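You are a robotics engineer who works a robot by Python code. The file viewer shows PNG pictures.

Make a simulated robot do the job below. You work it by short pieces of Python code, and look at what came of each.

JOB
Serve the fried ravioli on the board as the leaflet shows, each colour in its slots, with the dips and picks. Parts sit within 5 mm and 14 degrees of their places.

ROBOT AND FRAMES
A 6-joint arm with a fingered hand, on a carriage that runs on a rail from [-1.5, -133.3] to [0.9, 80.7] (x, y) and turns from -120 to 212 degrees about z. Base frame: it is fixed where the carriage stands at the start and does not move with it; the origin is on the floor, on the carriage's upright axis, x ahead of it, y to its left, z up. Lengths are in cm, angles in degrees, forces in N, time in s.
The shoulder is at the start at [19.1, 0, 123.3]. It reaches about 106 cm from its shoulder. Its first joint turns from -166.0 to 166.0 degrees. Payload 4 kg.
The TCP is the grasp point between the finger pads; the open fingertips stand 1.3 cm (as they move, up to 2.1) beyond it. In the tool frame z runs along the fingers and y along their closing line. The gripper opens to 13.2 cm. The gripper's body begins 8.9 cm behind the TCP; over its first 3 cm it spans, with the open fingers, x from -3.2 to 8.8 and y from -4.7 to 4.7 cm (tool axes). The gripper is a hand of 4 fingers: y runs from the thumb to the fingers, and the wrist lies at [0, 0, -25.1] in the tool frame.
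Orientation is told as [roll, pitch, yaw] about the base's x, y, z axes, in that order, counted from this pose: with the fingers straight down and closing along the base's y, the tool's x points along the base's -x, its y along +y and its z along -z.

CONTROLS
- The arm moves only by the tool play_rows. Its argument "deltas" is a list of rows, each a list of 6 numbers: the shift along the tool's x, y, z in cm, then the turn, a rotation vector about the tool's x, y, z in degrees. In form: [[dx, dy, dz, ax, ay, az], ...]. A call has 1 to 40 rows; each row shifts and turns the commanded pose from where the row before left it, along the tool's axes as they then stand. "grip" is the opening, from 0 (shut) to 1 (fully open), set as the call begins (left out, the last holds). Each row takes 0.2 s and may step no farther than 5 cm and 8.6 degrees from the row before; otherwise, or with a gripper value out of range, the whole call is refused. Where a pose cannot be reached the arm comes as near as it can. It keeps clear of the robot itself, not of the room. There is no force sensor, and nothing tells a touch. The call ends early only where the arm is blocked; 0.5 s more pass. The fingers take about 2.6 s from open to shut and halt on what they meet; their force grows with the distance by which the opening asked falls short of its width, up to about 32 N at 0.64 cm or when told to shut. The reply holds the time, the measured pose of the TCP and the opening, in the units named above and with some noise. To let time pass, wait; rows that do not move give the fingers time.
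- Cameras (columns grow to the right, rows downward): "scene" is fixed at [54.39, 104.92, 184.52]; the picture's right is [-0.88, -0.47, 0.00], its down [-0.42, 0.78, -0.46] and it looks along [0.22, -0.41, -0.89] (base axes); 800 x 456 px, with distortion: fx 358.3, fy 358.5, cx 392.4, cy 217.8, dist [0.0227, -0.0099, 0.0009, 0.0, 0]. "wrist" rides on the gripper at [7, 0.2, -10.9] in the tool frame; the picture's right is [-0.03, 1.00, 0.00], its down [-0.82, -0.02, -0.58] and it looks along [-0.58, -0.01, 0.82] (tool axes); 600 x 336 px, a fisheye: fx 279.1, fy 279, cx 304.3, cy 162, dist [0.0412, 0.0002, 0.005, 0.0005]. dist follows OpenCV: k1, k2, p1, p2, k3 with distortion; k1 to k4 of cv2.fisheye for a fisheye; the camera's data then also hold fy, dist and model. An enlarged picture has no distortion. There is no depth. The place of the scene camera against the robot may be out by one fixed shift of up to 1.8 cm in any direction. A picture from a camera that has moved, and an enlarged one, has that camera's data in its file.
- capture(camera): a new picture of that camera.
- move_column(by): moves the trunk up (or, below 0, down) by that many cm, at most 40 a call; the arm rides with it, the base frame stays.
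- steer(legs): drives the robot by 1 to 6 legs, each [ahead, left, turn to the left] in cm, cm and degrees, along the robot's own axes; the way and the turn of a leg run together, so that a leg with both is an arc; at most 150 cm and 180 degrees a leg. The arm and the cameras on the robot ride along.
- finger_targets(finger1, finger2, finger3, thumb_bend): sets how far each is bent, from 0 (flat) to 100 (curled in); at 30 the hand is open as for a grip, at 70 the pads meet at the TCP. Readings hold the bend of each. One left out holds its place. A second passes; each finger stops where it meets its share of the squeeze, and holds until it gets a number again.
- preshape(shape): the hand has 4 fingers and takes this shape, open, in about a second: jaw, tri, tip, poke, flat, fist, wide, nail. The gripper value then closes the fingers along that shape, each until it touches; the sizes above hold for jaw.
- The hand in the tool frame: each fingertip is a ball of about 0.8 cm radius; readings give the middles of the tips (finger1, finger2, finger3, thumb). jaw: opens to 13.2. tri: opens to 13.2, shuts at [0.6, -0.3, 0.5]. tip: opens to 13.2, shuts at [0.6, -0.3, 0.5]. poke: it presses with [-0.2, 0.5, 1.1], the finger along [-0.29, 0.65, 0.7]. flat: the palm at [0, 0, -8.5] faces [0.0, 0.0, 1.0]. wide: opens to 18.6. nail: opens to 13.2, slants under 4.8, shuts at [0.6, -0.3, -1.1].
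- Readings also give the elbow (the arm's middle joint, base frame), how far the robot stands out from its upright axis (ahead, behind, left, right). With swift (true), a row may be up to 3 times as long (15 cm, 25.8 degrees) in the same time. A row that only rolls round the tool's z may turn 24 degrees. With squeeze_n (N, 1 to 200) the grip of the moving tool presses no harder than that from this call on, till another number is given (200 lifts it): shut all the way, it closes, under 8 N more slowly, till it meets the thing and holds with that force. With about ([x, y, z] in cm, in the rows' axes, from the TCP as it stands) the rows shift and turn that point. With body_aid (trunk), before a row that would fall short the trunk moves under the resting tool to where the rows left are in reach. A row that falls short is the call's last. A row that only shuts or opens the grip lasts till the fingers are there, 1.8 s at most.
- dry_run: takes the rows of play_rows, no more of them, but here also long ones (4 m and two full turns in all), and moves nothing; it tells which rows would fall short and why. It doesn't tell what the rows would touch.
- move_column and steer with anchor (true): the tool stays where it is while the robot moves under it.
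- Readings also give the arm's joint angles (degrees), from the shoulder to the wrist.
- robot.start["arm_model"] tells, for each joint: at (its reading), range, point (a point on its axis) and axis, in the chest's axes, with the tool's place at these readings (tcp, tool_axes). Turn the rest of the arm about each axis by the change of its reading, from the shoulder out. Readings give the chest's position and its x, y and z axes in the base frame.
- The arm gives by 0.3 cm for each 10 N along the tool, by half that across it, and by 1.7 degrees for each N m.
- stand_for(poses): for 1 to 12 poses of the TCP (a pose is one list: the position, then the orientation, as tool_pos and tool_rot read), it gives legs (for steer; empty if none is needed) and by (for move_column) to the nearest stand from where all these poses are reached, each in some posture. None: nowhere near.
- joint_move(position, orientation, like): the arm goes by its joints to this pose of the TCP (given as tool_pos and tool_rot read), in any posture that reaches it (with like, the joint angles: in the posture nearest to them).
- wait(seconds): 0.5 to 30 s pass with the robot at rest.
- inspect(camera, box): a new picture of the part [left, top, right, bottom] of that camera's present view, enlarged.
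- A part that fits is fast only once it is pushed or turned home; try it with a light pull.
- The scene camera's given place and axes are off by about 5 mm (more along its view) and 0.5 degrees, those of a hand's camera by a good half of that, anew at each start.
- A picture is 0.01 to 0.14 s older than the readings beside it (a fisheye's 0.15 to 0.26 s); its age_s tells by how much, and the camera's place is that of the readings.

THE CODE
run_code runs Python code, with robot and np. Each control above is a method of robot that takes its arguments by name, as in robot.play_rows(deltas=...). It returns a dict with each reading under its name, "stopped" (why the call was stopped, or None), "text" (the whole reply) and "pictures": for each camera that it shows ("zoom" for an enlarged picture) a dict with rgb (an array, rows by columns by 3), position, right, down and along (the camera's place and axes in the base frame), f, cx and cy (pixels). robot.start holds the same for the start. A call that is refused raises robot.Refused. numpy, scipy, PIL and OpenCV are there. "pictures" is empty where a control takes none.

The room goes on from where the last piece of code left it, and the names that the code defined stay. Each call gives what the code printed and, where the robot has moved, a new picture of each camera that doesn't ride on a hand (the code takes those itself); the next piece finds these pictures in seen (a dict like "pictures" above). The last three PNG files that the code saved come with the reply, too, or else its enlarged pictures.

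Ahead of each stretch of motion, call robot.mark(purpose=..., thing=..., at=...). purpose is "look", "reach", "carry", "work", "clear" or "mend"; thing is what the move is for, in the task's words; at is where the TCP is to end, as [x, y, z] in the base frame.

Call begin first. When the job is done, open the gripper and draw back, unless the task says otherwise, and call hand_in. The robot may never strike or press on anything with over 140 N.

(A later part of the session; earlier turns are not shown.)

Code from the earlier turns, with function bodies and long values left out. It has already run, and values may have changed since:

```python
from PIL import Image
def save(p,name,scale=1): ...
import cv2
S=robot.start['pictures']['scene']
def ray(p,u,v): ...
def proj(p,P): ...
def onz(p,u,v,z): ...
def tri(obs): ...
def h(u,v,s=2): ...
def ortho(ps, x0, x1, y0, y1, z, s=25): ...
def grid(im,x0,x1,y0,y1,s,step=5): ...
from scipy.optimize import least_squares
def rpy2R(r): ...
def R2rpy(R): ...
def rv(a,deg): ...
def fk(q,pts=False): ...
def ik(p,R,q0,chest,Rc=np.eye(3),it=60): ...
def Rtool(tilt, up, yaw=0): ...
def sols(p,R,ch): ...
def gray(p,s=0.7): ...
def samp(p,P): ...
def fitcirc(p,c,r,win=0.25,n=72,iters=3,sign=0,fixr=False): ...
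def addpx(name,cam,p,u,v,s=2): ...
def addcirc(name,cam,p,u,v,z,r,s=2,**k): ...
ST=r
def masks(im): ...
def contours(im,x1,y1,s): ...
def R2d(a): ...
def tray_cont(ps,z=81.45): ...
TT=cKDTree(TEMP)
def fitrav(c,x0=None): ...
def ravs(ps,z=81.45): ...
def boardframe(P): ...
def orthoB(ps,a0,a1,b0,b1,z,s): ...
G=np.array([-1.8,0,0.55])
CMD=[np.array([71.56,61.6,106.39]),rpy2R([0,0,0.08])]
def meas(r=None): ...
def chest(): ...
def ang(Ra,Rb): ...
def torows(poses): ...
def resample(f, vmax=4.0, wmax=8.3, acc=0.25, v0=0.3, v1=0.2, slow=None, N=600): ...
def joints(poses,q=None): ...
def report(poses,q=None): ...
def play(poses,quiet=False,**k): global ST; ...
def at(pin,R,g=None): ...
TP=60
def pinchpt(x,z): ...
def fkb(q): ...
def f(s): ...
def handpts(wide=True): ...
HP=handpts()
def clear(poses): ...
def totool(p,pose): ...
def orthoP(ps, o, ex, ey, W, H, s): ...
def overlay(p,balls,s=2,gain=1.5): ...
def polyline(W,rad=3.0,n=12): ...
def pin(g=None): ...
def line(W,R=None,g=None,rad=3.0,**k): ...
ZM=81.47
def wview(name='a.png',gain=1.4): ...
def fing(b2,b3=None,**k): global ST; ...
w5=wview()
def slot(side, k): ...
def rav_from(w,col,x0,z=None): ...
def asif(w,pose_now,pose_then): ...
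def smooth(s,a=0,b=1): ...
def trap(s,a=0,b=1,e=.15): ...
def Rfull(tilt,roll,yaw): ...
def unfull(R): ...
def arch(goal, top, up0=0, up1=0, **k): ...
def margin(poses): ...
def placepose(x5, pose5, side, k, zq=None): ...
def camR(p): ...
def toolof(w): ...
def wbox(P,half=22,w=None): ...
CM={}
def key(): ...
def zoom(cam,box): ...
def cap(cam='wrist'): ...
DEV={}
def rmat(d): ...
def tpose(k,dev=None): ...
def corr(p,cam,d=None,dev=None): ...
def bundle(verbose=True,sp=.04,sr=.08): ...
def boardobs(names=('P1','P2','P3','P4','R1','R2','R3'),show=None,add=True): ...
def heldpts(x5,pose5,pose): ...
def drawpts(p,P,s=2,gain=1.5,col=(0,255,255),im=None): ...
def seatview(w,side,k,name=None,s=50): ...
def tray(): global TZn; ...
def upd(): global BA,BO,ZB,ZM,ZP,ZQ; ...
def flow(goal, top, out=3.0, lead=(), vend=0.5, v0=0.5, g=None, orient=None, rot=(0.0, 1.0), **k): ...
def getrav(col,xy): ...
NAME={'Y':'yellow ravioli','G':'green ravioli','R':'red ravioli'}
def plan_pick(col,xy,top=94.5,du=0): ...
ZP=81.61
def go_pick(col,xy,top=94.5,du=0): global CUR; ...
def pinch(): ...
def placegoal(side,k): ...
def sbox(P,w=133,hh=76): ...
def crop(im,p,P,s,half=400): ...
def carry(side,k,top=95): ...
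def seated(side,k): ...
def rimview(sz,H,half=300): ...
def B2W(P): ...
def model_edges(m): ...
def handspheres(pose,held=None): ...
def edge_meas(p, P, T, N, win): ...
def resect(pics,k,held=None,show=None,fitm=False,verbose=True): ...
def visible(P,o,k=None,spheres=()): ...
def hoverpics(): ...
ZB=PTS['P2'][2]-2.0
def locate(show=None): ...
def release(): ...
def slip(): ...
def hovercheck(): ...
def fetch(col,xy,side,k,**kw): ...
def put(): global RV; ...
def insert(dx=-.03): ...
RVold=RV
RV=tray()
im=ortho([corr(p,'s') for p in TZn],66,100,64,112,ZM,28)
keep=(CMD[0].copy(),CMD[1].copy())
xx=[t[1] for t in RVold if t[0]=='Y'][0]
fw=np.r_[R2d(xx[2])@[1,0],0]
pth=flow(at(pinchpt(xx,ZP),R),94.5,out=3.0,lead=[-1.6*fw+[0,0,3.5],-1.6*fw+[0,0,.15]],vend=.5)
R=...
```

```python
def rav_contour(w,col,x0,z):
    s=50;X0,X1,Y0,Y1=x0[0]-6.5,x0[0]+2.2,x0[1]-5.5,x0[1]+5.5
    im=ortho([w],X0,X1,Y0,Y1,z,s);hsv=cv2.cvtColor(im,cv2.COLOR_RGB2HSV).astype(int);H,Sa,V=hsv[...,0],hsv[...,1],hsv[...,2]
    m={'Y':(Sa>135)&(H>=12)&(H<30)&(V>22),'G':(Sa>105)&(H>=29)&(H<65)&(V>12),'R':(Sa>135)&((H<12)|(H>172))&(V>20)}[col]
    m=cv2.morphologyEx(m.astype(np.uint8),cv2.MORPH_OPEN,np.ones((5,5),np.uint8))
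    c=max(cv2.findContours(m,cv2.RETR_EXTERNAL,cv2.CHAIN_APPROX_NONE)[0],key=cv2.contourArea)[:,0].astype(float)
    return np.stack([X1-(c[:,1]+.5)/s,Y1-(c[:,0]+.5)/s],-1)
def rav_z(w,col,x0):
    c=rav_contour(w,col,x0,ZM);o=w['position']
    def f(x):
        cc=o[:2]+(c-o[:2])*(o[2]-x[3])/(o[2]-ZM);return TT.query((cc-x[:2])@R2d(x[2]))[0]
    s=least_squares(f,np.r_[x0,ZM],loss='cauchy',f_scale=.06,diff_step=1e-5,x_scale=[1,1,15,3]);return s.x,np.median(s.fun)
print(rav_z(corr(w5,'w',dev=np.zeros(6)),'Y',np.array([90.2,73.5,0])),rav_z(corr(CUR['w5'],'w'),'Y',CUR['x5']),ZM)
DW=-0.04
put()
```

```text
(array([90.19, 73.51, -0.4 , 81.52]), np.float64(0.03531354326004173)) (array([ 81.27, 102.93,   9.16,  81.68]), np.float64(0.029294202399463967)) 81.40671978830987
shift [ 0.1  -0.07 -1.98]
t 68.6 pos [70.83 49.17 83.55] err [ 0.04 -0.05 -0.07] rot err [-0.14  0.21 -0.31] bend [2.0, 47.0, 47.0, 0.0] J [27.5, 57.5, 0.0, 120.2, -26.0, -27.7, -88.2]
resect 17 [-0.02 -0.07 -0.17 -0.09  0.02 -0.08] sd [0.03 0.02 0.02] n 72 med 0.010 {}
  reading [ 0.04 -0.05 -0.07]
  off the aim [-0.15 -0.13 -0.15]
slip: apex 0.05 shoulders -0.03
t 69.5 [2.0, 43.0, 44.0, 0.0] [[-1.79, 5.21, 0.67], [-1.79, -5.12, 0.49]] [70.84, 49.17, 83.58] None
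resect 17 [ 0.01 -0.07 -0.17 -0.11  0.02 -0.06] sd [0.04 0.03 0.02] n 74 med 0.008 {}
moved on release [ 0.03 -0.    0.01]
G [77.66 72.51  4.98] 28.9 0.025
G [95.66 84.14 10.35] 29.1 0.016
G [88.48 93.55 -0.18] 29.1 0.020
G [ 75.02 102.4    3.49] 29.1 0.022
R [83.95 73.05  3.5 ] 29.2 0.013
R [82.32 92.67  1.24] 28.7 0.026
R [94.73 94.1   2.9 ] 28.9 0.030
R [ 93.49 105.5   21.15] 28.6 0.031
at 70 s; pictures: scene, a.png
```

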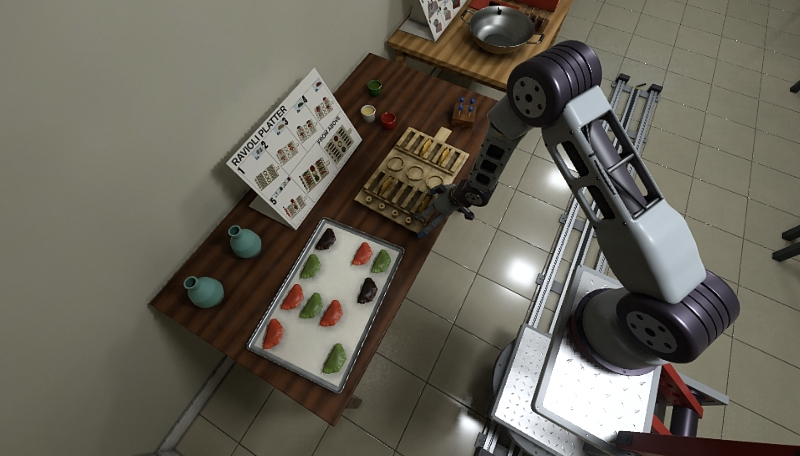

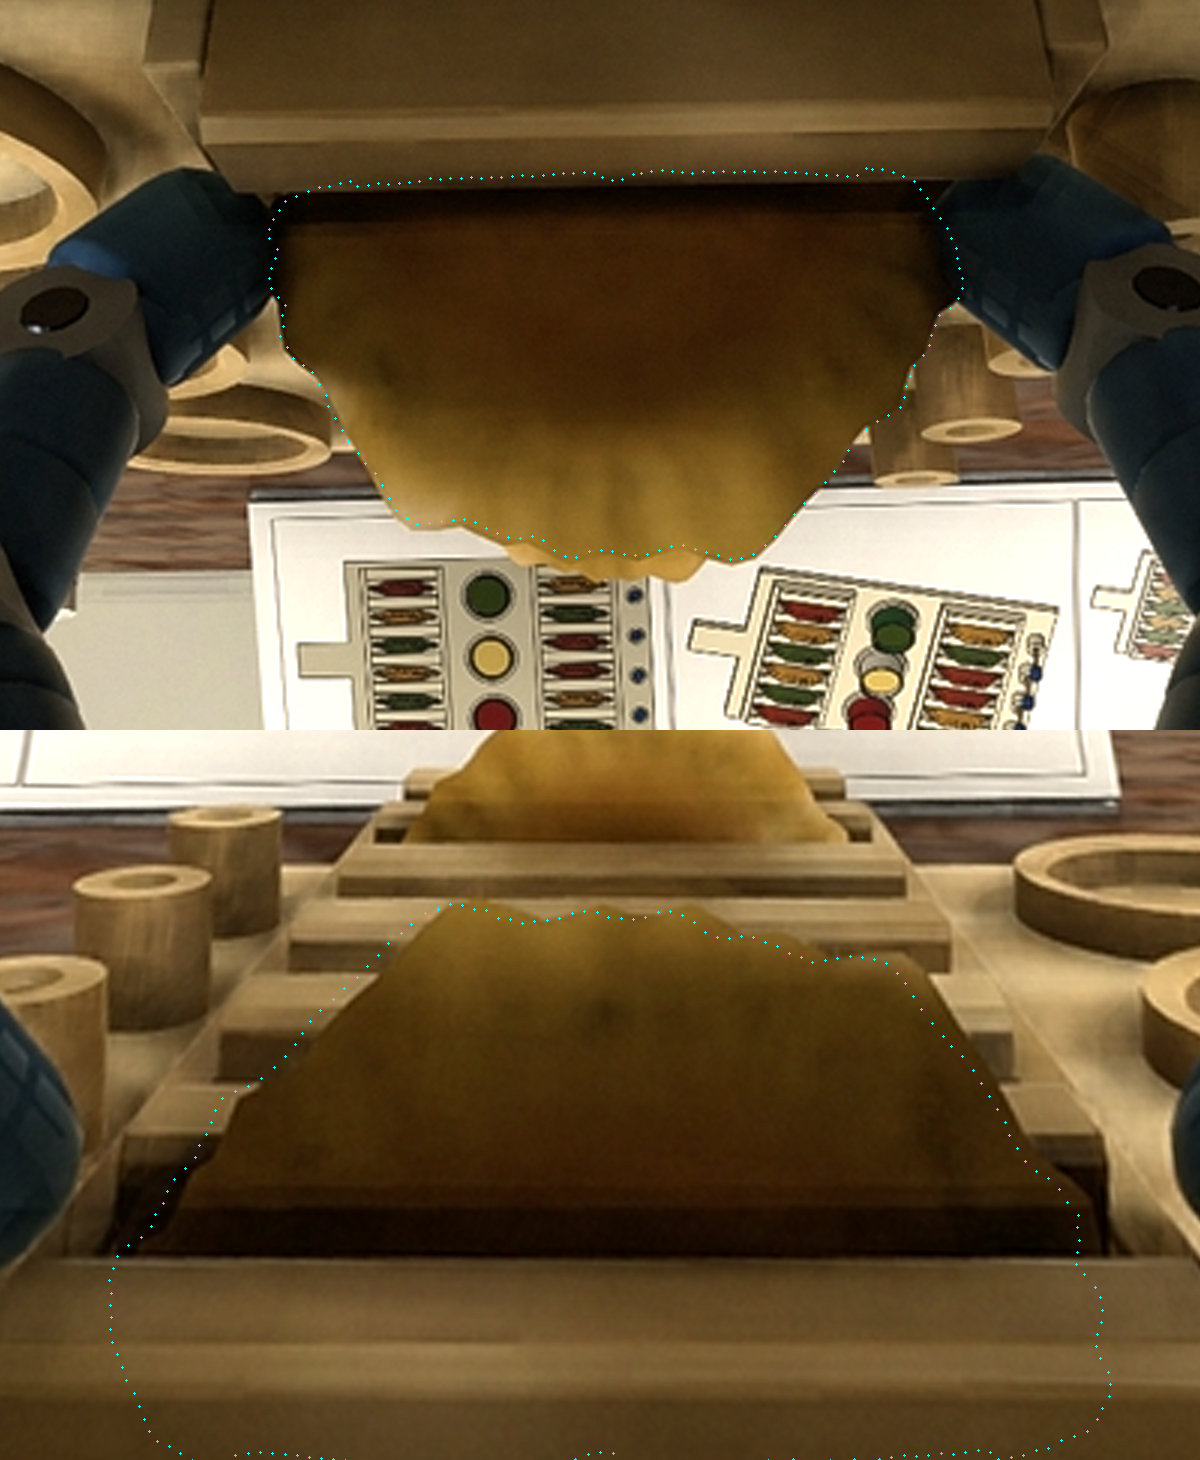

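```python
def pinch():
    global DW
    fing(52);w=wview('a.png');wc=corr(w,'w');x5,e,a,im=rav_from(wc,CUR['col'],CUR['x']);xz,ez=rav_z(wc,CUR['col'],x5)
    d=(pin()[:2]-x5[:2])@R2d(x5[2]);gap=ST['fingertips'][1][1]-ST['fingertips'][2][1];dz=(meas()[0]-CMD[0])[2]
    d1=.22-(xz[3]-81.5);d2=.22+dz+.05;DW=float(np.clip(.5*(d1+d2),-.1,.4))
    print('held',x5,'e %.3f a %.1f'%(e,a),'pinch',d,'gap %.2f'%gap,'zfit %.2f DW %.2f %.2f'%(xz[3],d1,d2));CUR.update(x5=x5,pose5=(CMD[0].copy(),CMD[1].copy()),w5=w,e5=e,gap=gap,d5=d)
    assert 8.9<gap<9.6 and e<.1
def fetch(col,xy,side,k,**kw):
    go_pick(col,xy,**kw);assert CUR['e']<.1 and -1.25<CUR['d'][0]<-.6 and abs(CUR['d'][1])<.3
    pinch();carry(side,k)
fetch('G',[88.5,93.5],1,1)
```

```text
29 rows; jmin [-28.  45.  98. -29. -53. -88.] jmax [ 28.  72. 130.  31. -26.  85.] max step [4. 4. 3. 4. 2. 8.] err 0.0
margin [-0.1  1.3  4.1  5.   3.1  3.6  3.9  6.6  6.7  6.8  5.1  5.   5.   5.   5.   5.1  5.2  5.3  5.4  5.   4.6  4.2  3.8  3.3  1.6 -0.3 -1.5 -1.9 -1.9]
t 75.7 pos [88.28 93.62 83.42] err [ 0.23  0.07 -0.02] rot err [0.   0.1  0.08] bend [2.0, 44.0, 44.0, 0.0] J [-26.9, 72.5, 0.0, 97.2, 30.6, -50.9, 84.0]
planned [88.48 93.55 -0.18] seen [88.66 93.48 -0.01] e 0.023 a 28.9 pinch in ravioli frame [-1.03  0.07]
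t 76.5 [2.0, 47.0, 47.0, 0.0] [[-1.8, 4.62, 0.58], [-1.77, -4.68, 0.58]] [88.24, 93.65, 83.41] None
held [88.33 93.59  0.62] e 0.027 a 27.9 pinch [-0.71 -0.03] gap 9.30 zfit 81.27 DW 0.45 0.24
goal [88.52 48.52 83.6 ] [30.01  1.6  -1.3 ]
26 rows; jmin [-27.  50.  91. -84. -51. -28.] jmax [ 21.  72. 111.  31. -10.  84.] max step [ 3.  4.  2. 12.  2.  9.] err 0.001
margin [-1.3  0.3  2.4  3.1  3.6  4.1  4.6  5.2  5.3  5.3  5.3  5.4  5.5  5.6  5.7  7.5  5.   5.1  2.7  2.7  4.   3.7  4.5  3.5  2.   1. ]
t 82.1 pos [88.56 48.64 85.25] err [ 0.04  0.12 -0.35] rot err [-0.02 -0.   -0.06] bend [2.0, 47.0, 47.0, 0.0] J [20.5, 63.0, 0.0, 90.5, -77.1, -9.6, -28.2]
resect 19 [-0.06  0.13  0.03 -0.06 -0.14  0.1 ] sd [0.01 0.01 0.01] n 190 med 0.011 {}
  reading [ 0.04  0.12 -0.35]
slip: apex -0.05 shoulders -0.08
at 82 s; pictures: scene, a.png, b.png
```

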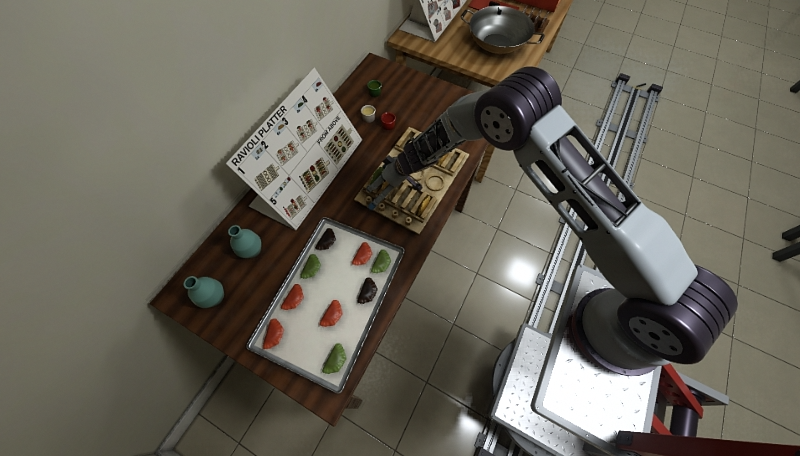

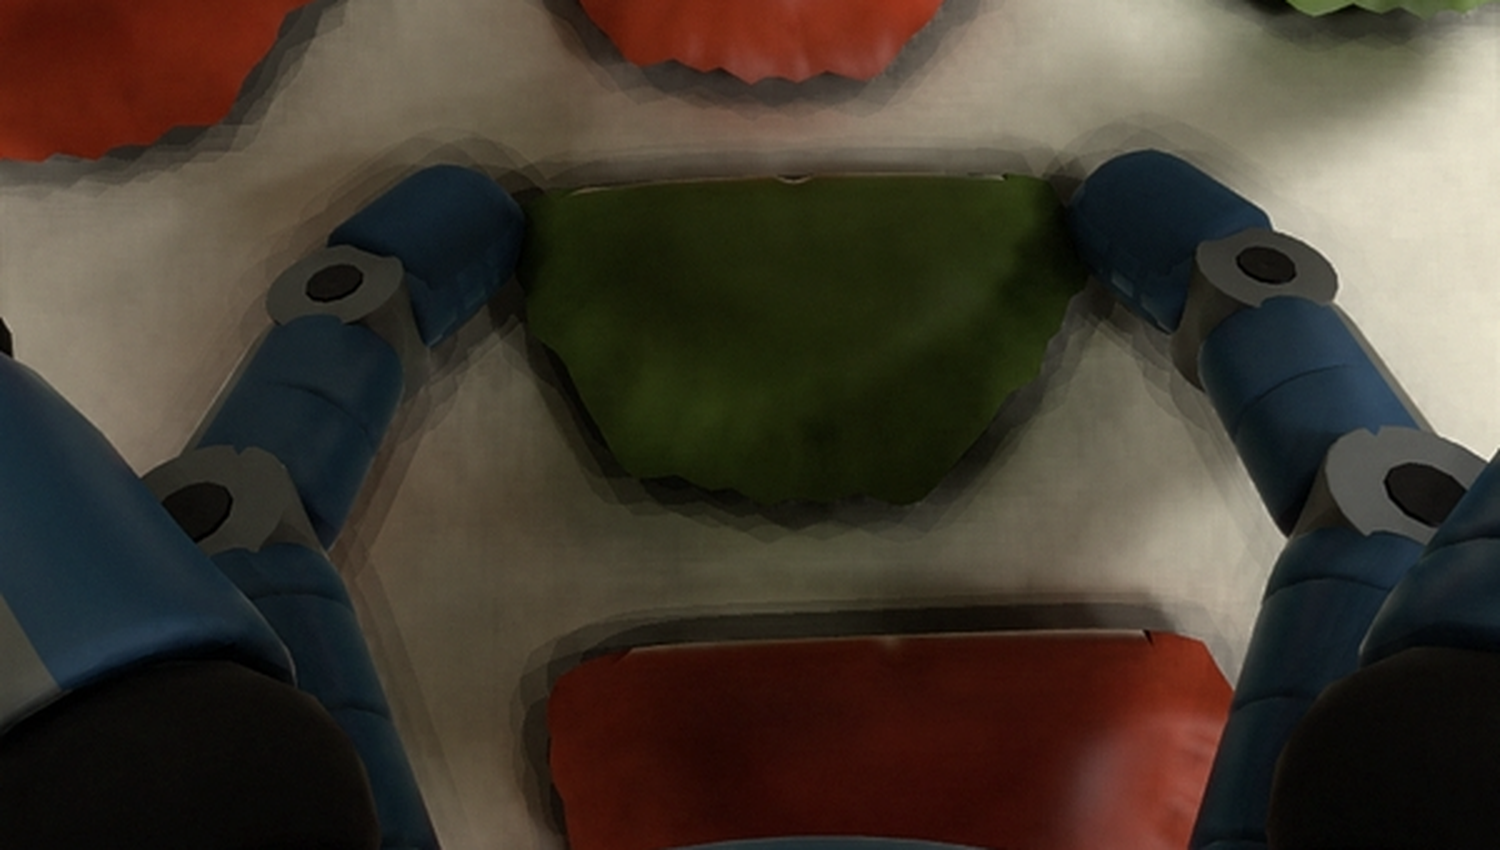

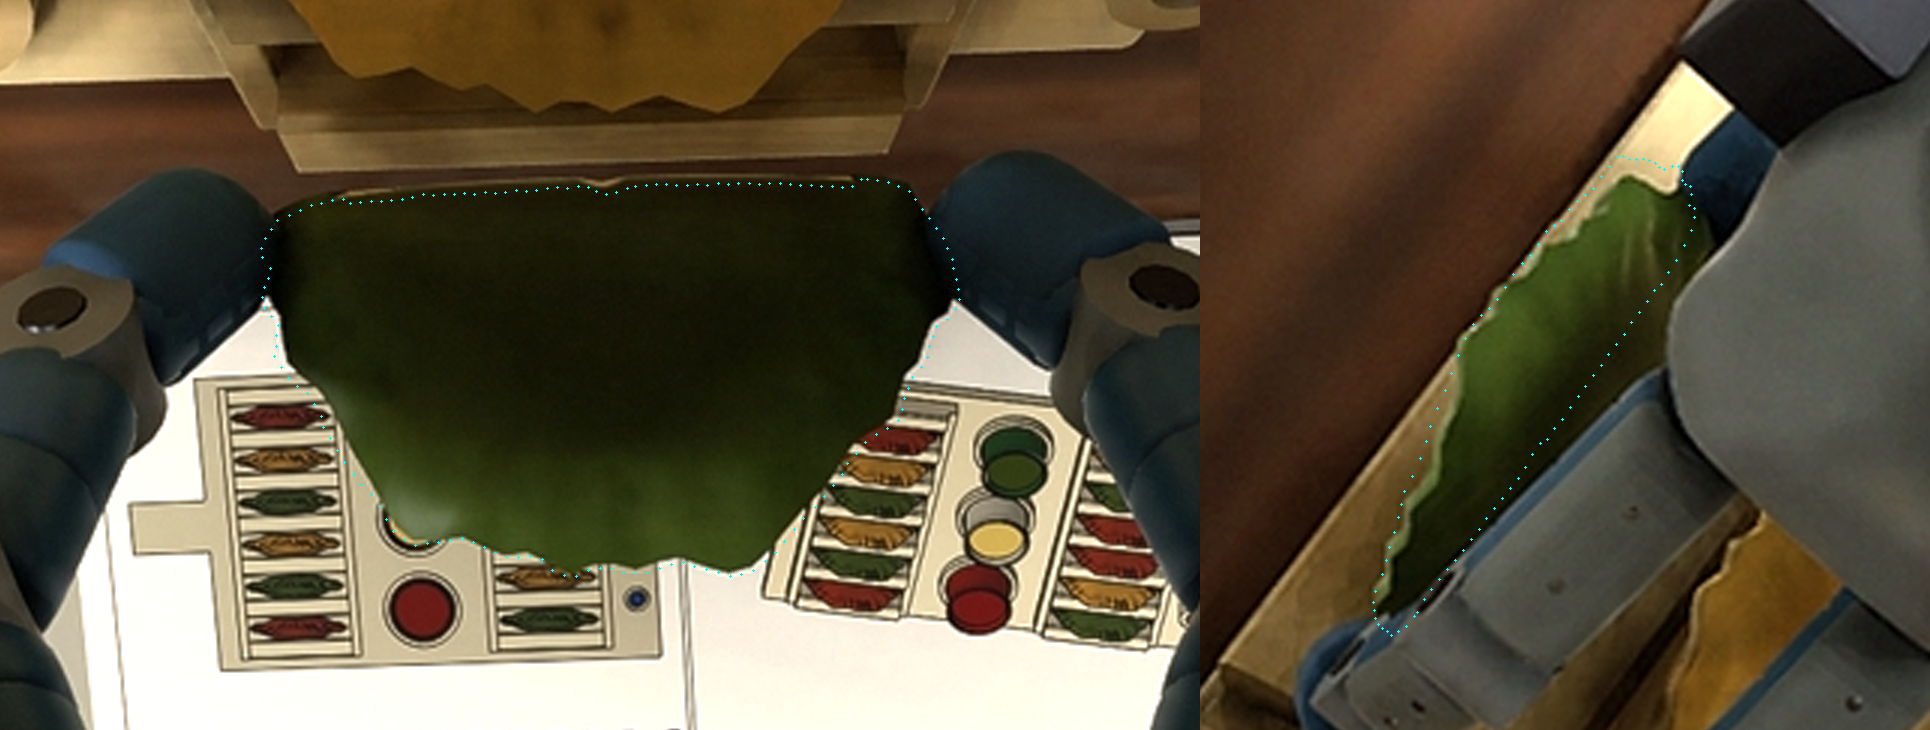

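```python
ST=robot.wait(seconds=.5);DW=.2;hovercheck()
```

```text
resect 19 [-0.    0.1  -0.28 -0.05 -0.1   0.13] sd [0.01 0.01 0.01] n 197 med 0.011 {}
  reading [ 0.04  0.12 -0.31]
slip: apex -0.05 shoulders -0.08
at 83 s; pictures: scene, b.png
```

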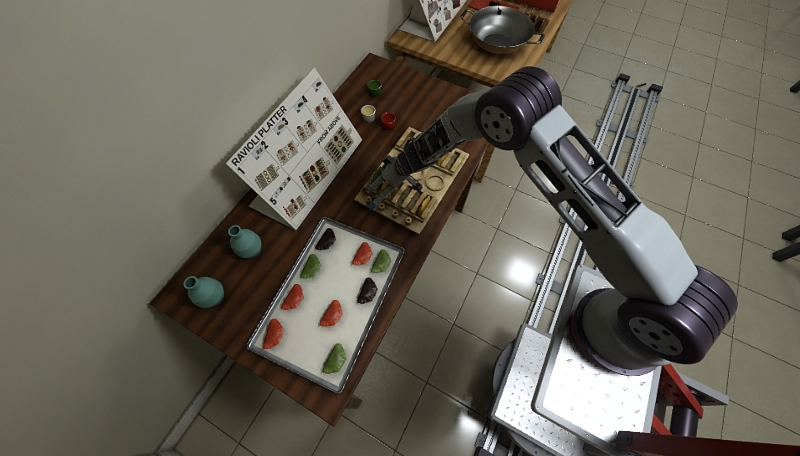

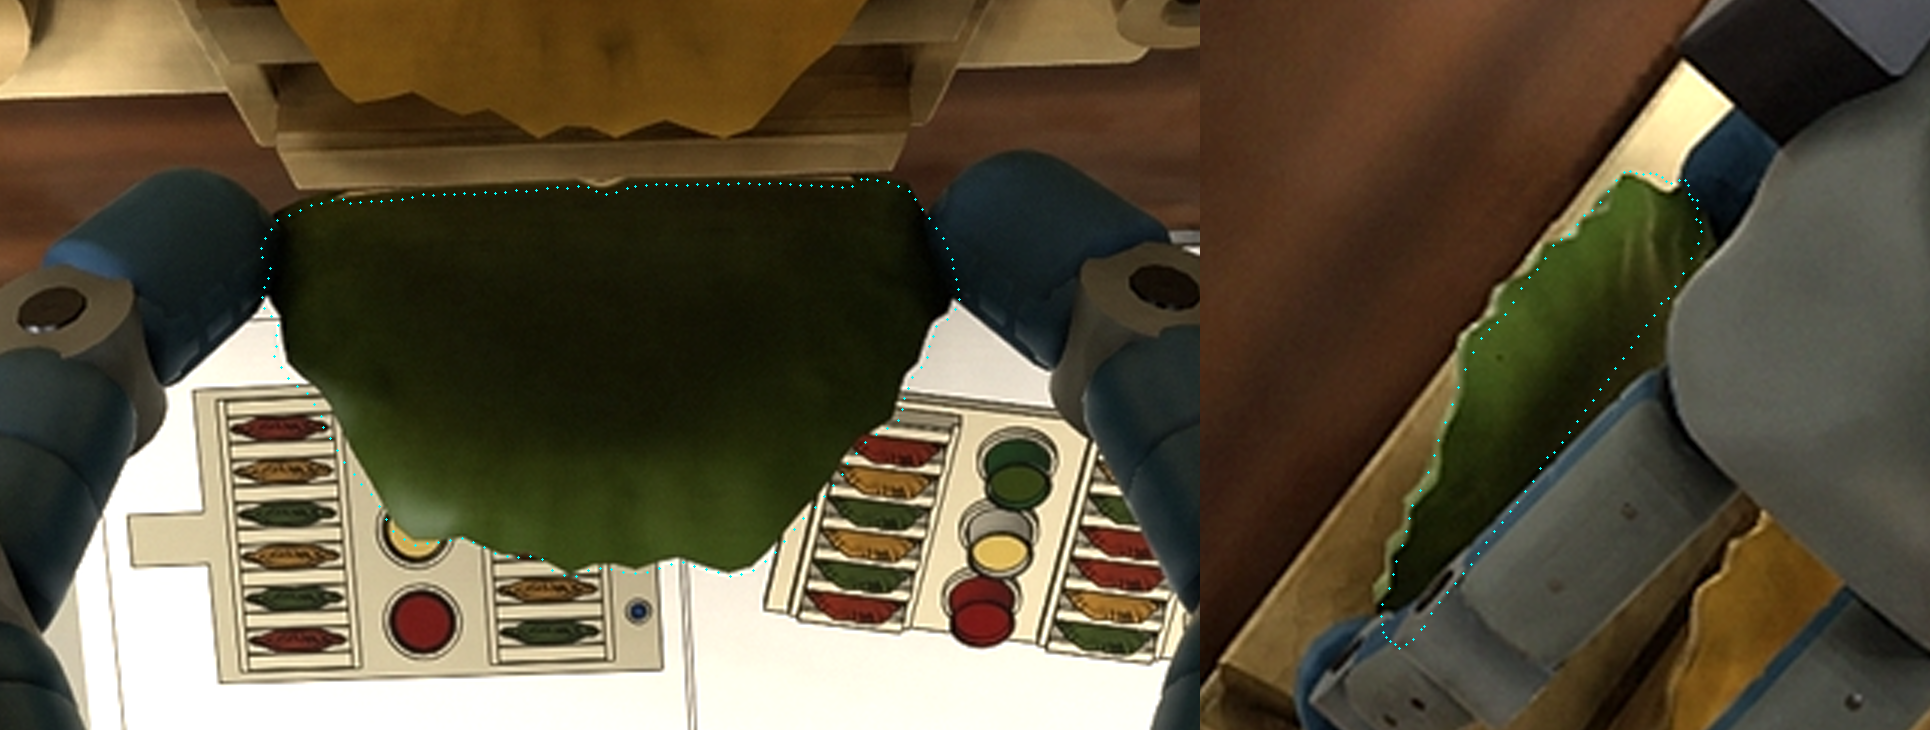

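```python
put()
Image.open('a.png').save('c.png')
def carry(side,k,top=95):
    goal=placegoal(side,k);CUR.update(side=side,k=k);print('goal',goal[0],unfull(goal[1]))
    path=flow((goal[0]+[0,0,2.0],goal[1]),top,out=2.5,lead=[[0,0,1.5]],vend=.6);path.append(path[-1])
    Q=report(path);m=margin(path);print('margin',m[3:-4].min().round(1));assert m[3:-4].min()>.8
    assert Q[:,7].max()<.05 and np.abs(np.diff(Q[:,:7],axis=0)).max()<22 and abs(Q[:,4]).max()<160
    robot.mark(purpose='carry',thing=NAME[CUR['col']],at=list(np.round(goal[0],1)))
    play(path);hovercheck()
ZREF={'Y':81.5,'G':81.27,'R':81.35}
def pinch():
    global DW
    fing(52);w=wview('a.png');wc=corr(w,'w');x5,e,a,im=rav_from(wc,CUR['col'],CUR['x']);xz,ez=rav_z(wc,CUR['col'],x5)
    d=(pin()[:2]-x5[:2])@R2d(x5[2]);gap=ST['fingertips'][1][1]-ST['fingertips'][2][1];dz=(meas()[0]-CMD[0])[2]
    d1=.22-(xz[3]-ZREF[CUR['col']]);d2=.22+dz+.05;DW=float(np.clip(.4*d1+.6*d2,-.1,.4))
    print('held',x5,'e %.3f a %.1f'%(e,a),'pinch',d,'gap %.2f'%gap,'zfit %.2f DW %.2f %.2f'%(xz[3],d1,d2));CUR.update(x5=x5,pose5=(CMD[0].copy(),CMD[1].copy()),w5=w,e5=e,gap=gap,d5=d)
    assert 8.9<gap<9.6 and e<.1
```

```text
shift [ 0.11 -0.08 -1.83]
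t 83.9 pos [88.84 48.38 83.53] err [ 0.2  -0.06 -0.23] rot err [-0.02 -0.   -0.06] bend [2.0, 47.0, 47.0, 0.0] J [20.6, 65.1, 0.0, 89.1, -73.4, -9.8, -32.0]
resect 20 [ 0.03  0.04 -0.19 -0.07 -0.07  0.07] sd [0.01 0.01 0.01] n 175 med 0.008 {}
  reading [ 0.2  -0.06 -0.23]
  off the aim [ 0.01 -0.03 -0.02]
slip: apex -0.05 shoulders -0.10
t 84.7 [2.0, 43.0, 44.0, 0.0] [[-1.7, 5.17, 0.62], [-1.77, -5.18, 0.45]] [88.85, 48.37, 83.56] None
resect 20 [ 0.03  0.   -0.15 -0.08 -0.09  0.1 ] sd [0.01 0.01 0.01] n 175 med 0.008 {}
moved on release [-0.01 -0.03  0.03]
G [77.67 72.51  4.98] 28.9 0.024
G [95.66 84.14 10.38] 29.1 0.016
G [ 75.02 102.39   3.46] 29.1 0.023
R [83.95 73.05  3.49] 29.2 0.013
R [82.34 92.67  1.07] 29.2 0.015
R [94.72 94.1   2.83] 28.8 0.034
R [ 93.5  105.5   21.14] 28.6 0.030
at 85 s; pictures: scene, a.png, c.png
```

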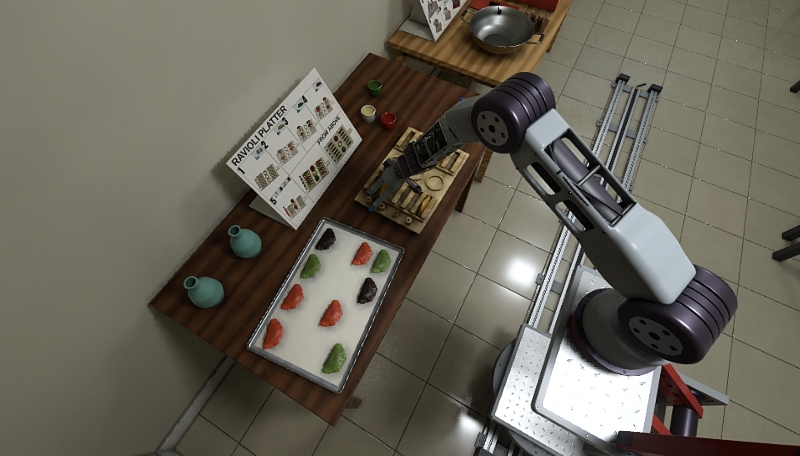

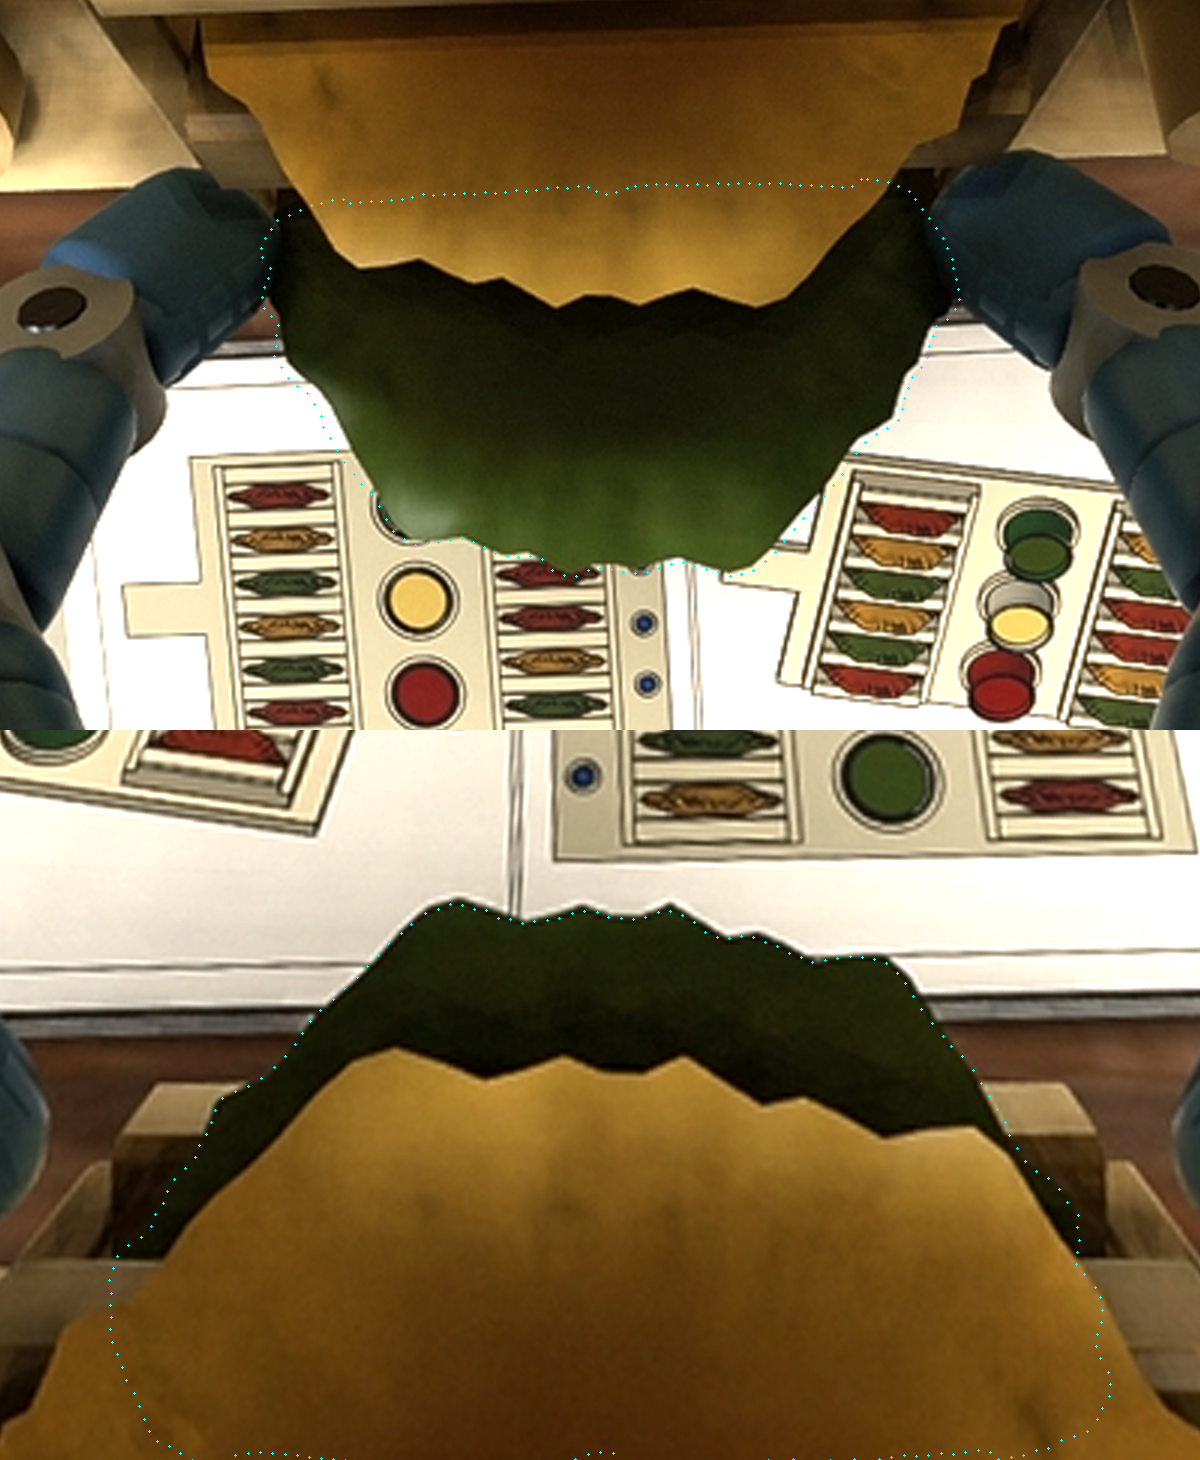

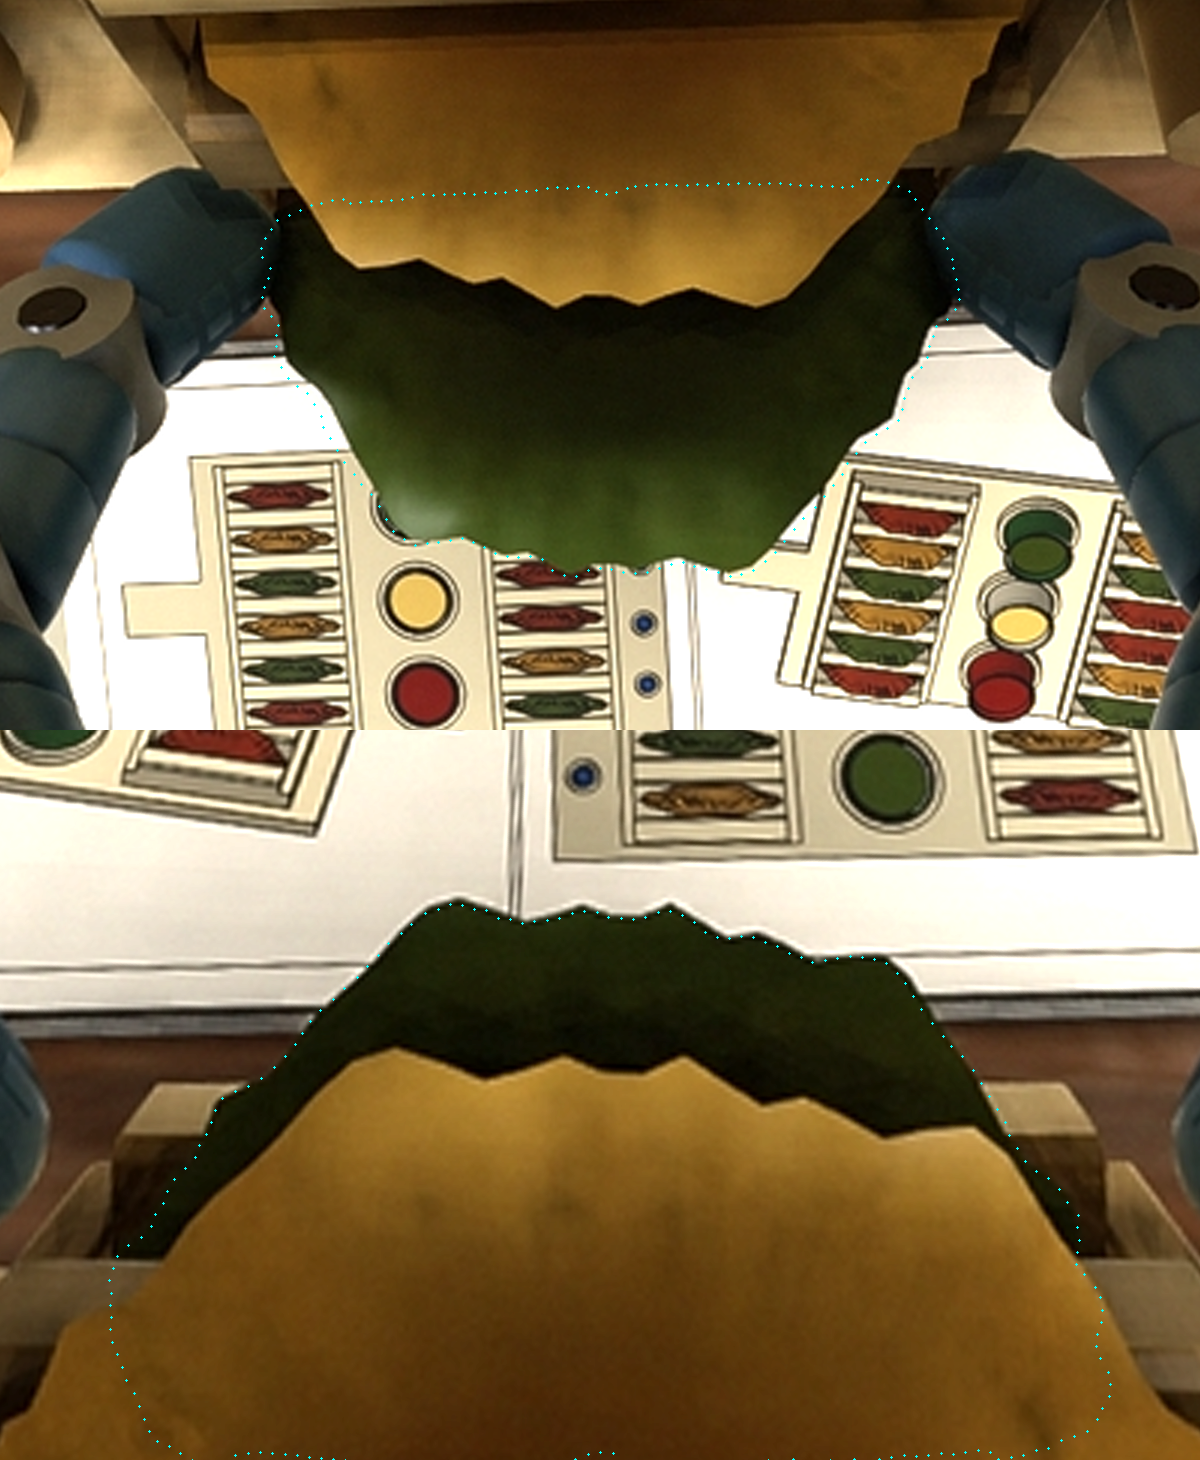

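```python
VP=.92
def fetch(col,xy,side,k,**kw):
    go_pick(col,xy,**kw);assert CUR['e']<.1 and -1.35<CUR['d'][0]<-.6 and abs(CUR['d'][1])<.3
    pinch();carry(side,k)
fetch('G',[95.6,84.1],-1,2)
```

```text
28 rows; jmin [-11.  52.  90. -82. -48. -30.] jmax [ 21.  74. 106.   1. -10.  90.] max step [2. 3. 2. 9. 2. 8.] err 0.0
margin [-0.1  1.4  3.6  4.1  3.2  3.3  1.9  1.9  4.2  4.1  7.6  5.   5.   5.   5.1  5.2  5.3  5.4  5.   4.6  4.2  3.8  3.3  1.6 -0.2 -1.5 -1.9 -1.9]
t 90.6 pos [95.18 84.15 83.28] err [ 0.01  0.1  -0.16] rot err [-0.02  0.1   0.12] bend [2.0, 44.0, 44.0, 0.0] J [-10.7, 73.7, 0.0, 92.1, 0.4, -45.8, 89.9]
planned [95.66 84.14 10.38] seen [96.05 84.06 10.7 ] e 0.046 a 30.0 pinch in ravioli frame [-1.29  0.15]
t 91.5 [2.0, 47.0, 47.0, 0.0] [[-1.77, 4.57, 0.62], [-1.81, -4.61, 0.6]] [95.13, 84.14, 83.3] None
held [95.66 84.15 11.01] e 0.037 a 28.9 pinch [-0.93 -0.  ] gap 9.18 zfit 81.53 DW -0.04 0.13
goal [84.22 27.77 83.6 ] [30.01  1.26 -1.6 ]
27 rows; jmin [ -11.   52.   75. -125.  -46.    3.] jmax [ 39.  73. 106.   1. -20.  90.] max step [ 4.  4.  3. 11.  2.  8.] err 0.001
margin 2.4
t 97.1 pos [84.3  27.64 85.31] err [ 0.08 -0.13 -0.29] rot err [-0.1   0.2  -0.21] bend [2.0, 47.0, 47.0, 0.0] J [38.9, 68.8, 0.0, 74.5, -123.8, -21.0, 3.7]
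resect 22 [-0.07 -0.01 -0.17 -0.13  0.17 -0.06] sd [0.02 0.01 0.01] n 137 med 0.006 {}
  reading [ 0.08 -0.13 -0.29]
slip: apex 0.00 shoulders -0.03
at 97 s; pictures: scene, a.png, b.png
```

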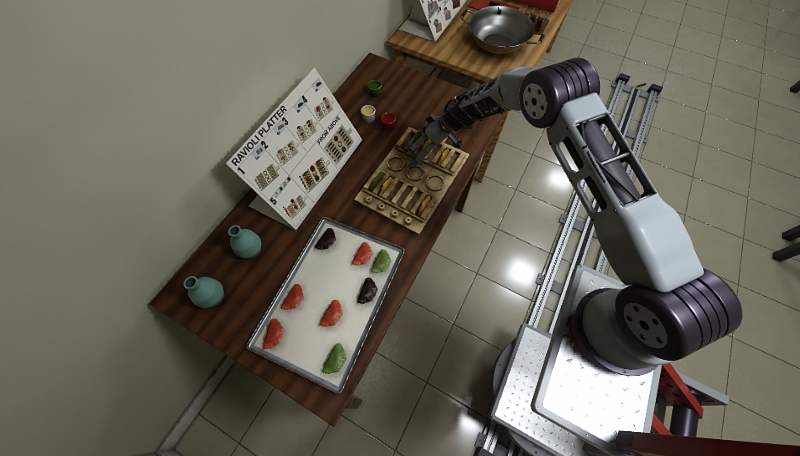

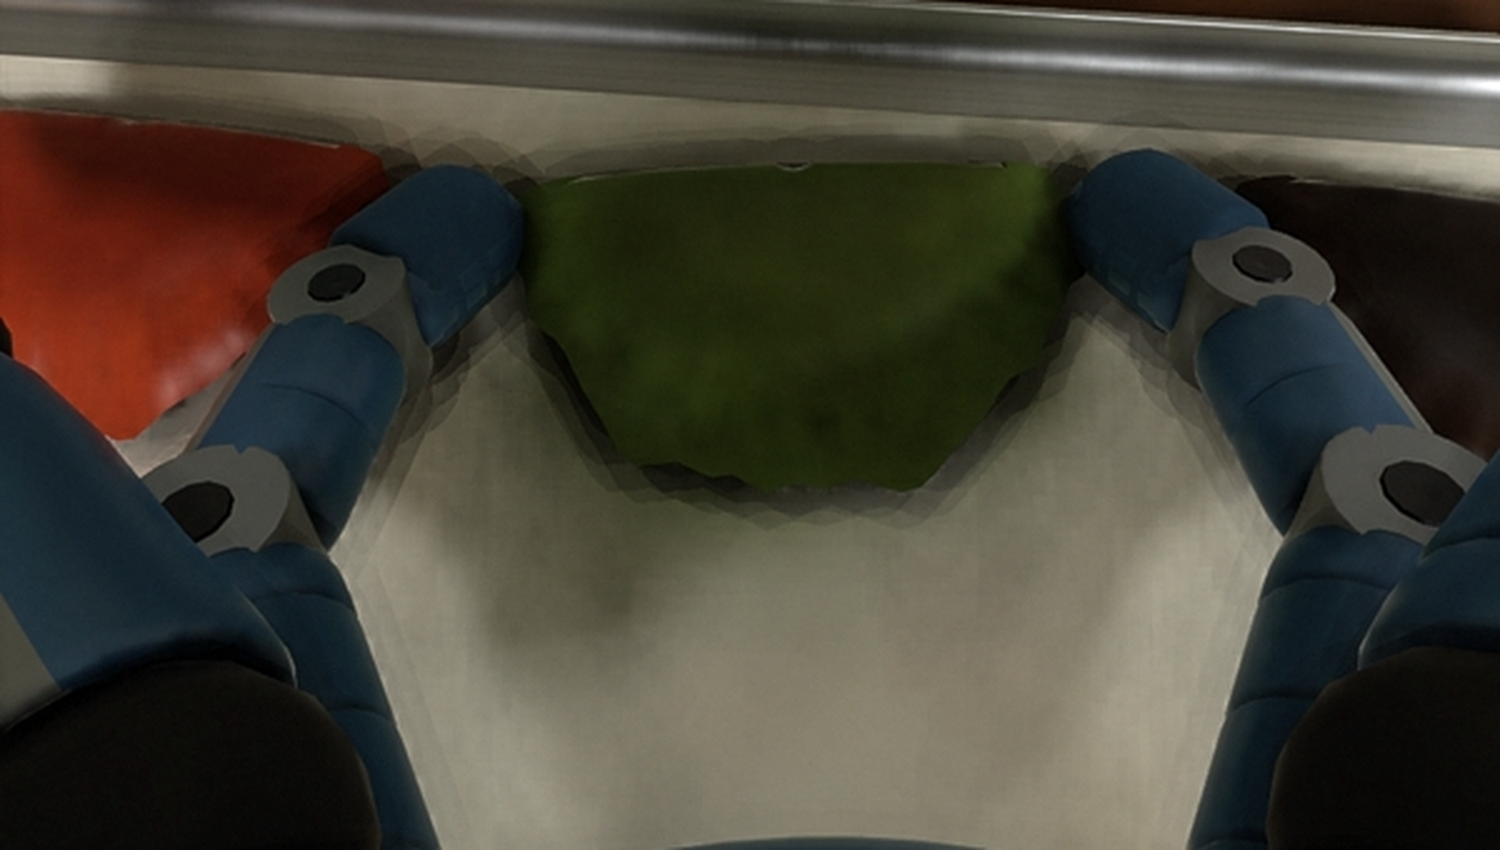

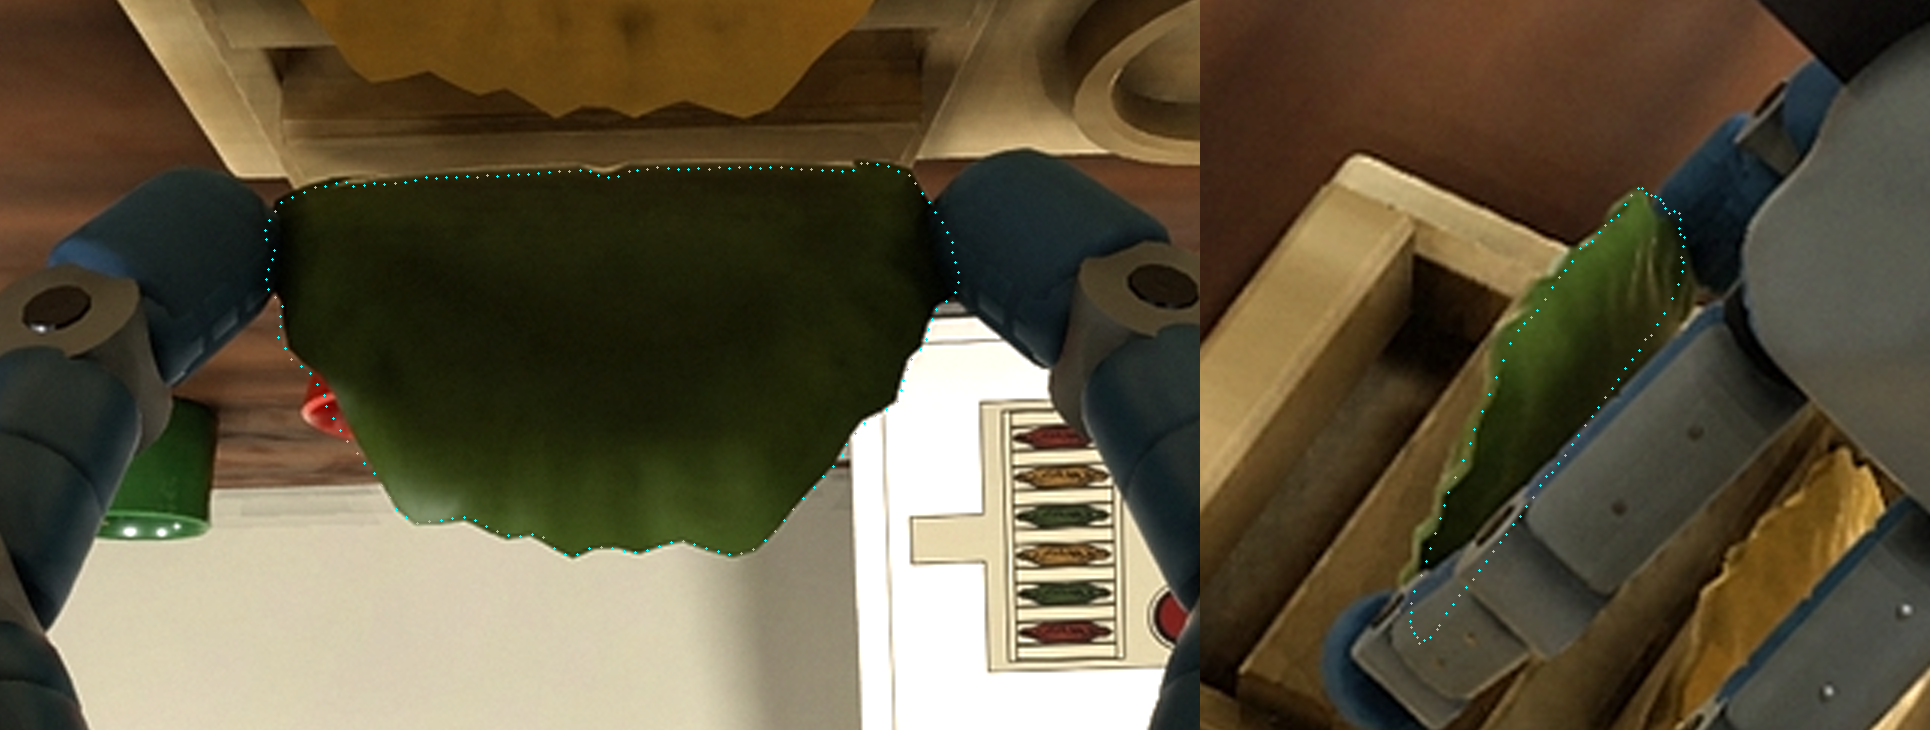

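```python
put()
```

```text
shift [ 0.04  0.   -1.9 ]
t 98.2 pos [84.43 27.74 83.66] err [ 0.17 -0.04 -0.04] rot err [-0.1   0.2   0.19] bend [2.0, 47.0, 47.0, 0.0] J [38.8, 70.9, 0.0, 72.9, -122.8, -21.0, 2.2]
resect 23 [ 0.18  0.14  0.09 -0.03  0.16  0.48] sd [0.03 0.02 0.02] n 91 med 0.008 {}
  reading [ 0.17 -0.04 -0.04]
  off the aim [0.22 0.14 0.2 ]
slip: apex 0.00 shoulders -0.03
t 99.1 [2.0, 44.0, 44.0, 0.0] [[-1.8, 5.2, 0.69], [-1.75, -5.12, 0.61]] [84.43, 27.74, 83.68] None
resect 23 [ 0.16  0.05 -0.11 -0.04  0.12  0.45] sd [0.03 0.01 0.02] n 94 med 0.008 {}
moved on release [-0.02 -0.09 -0.21]
G [77.67 72.51  4.86] 28.8 0.025
G [ 75.02 102.4    3.49] 29.1 0.022
R [83.95 73.05  3.54] 29.2 0.014
R [82.34 92.67  1.12] 29.2 0.015
R [94.73 94.1   2.87] 28.8 0.033
R [ 93.49 105.5   21.12] 28.6 0.030
at 99 s; pictures: scene, a.png
```

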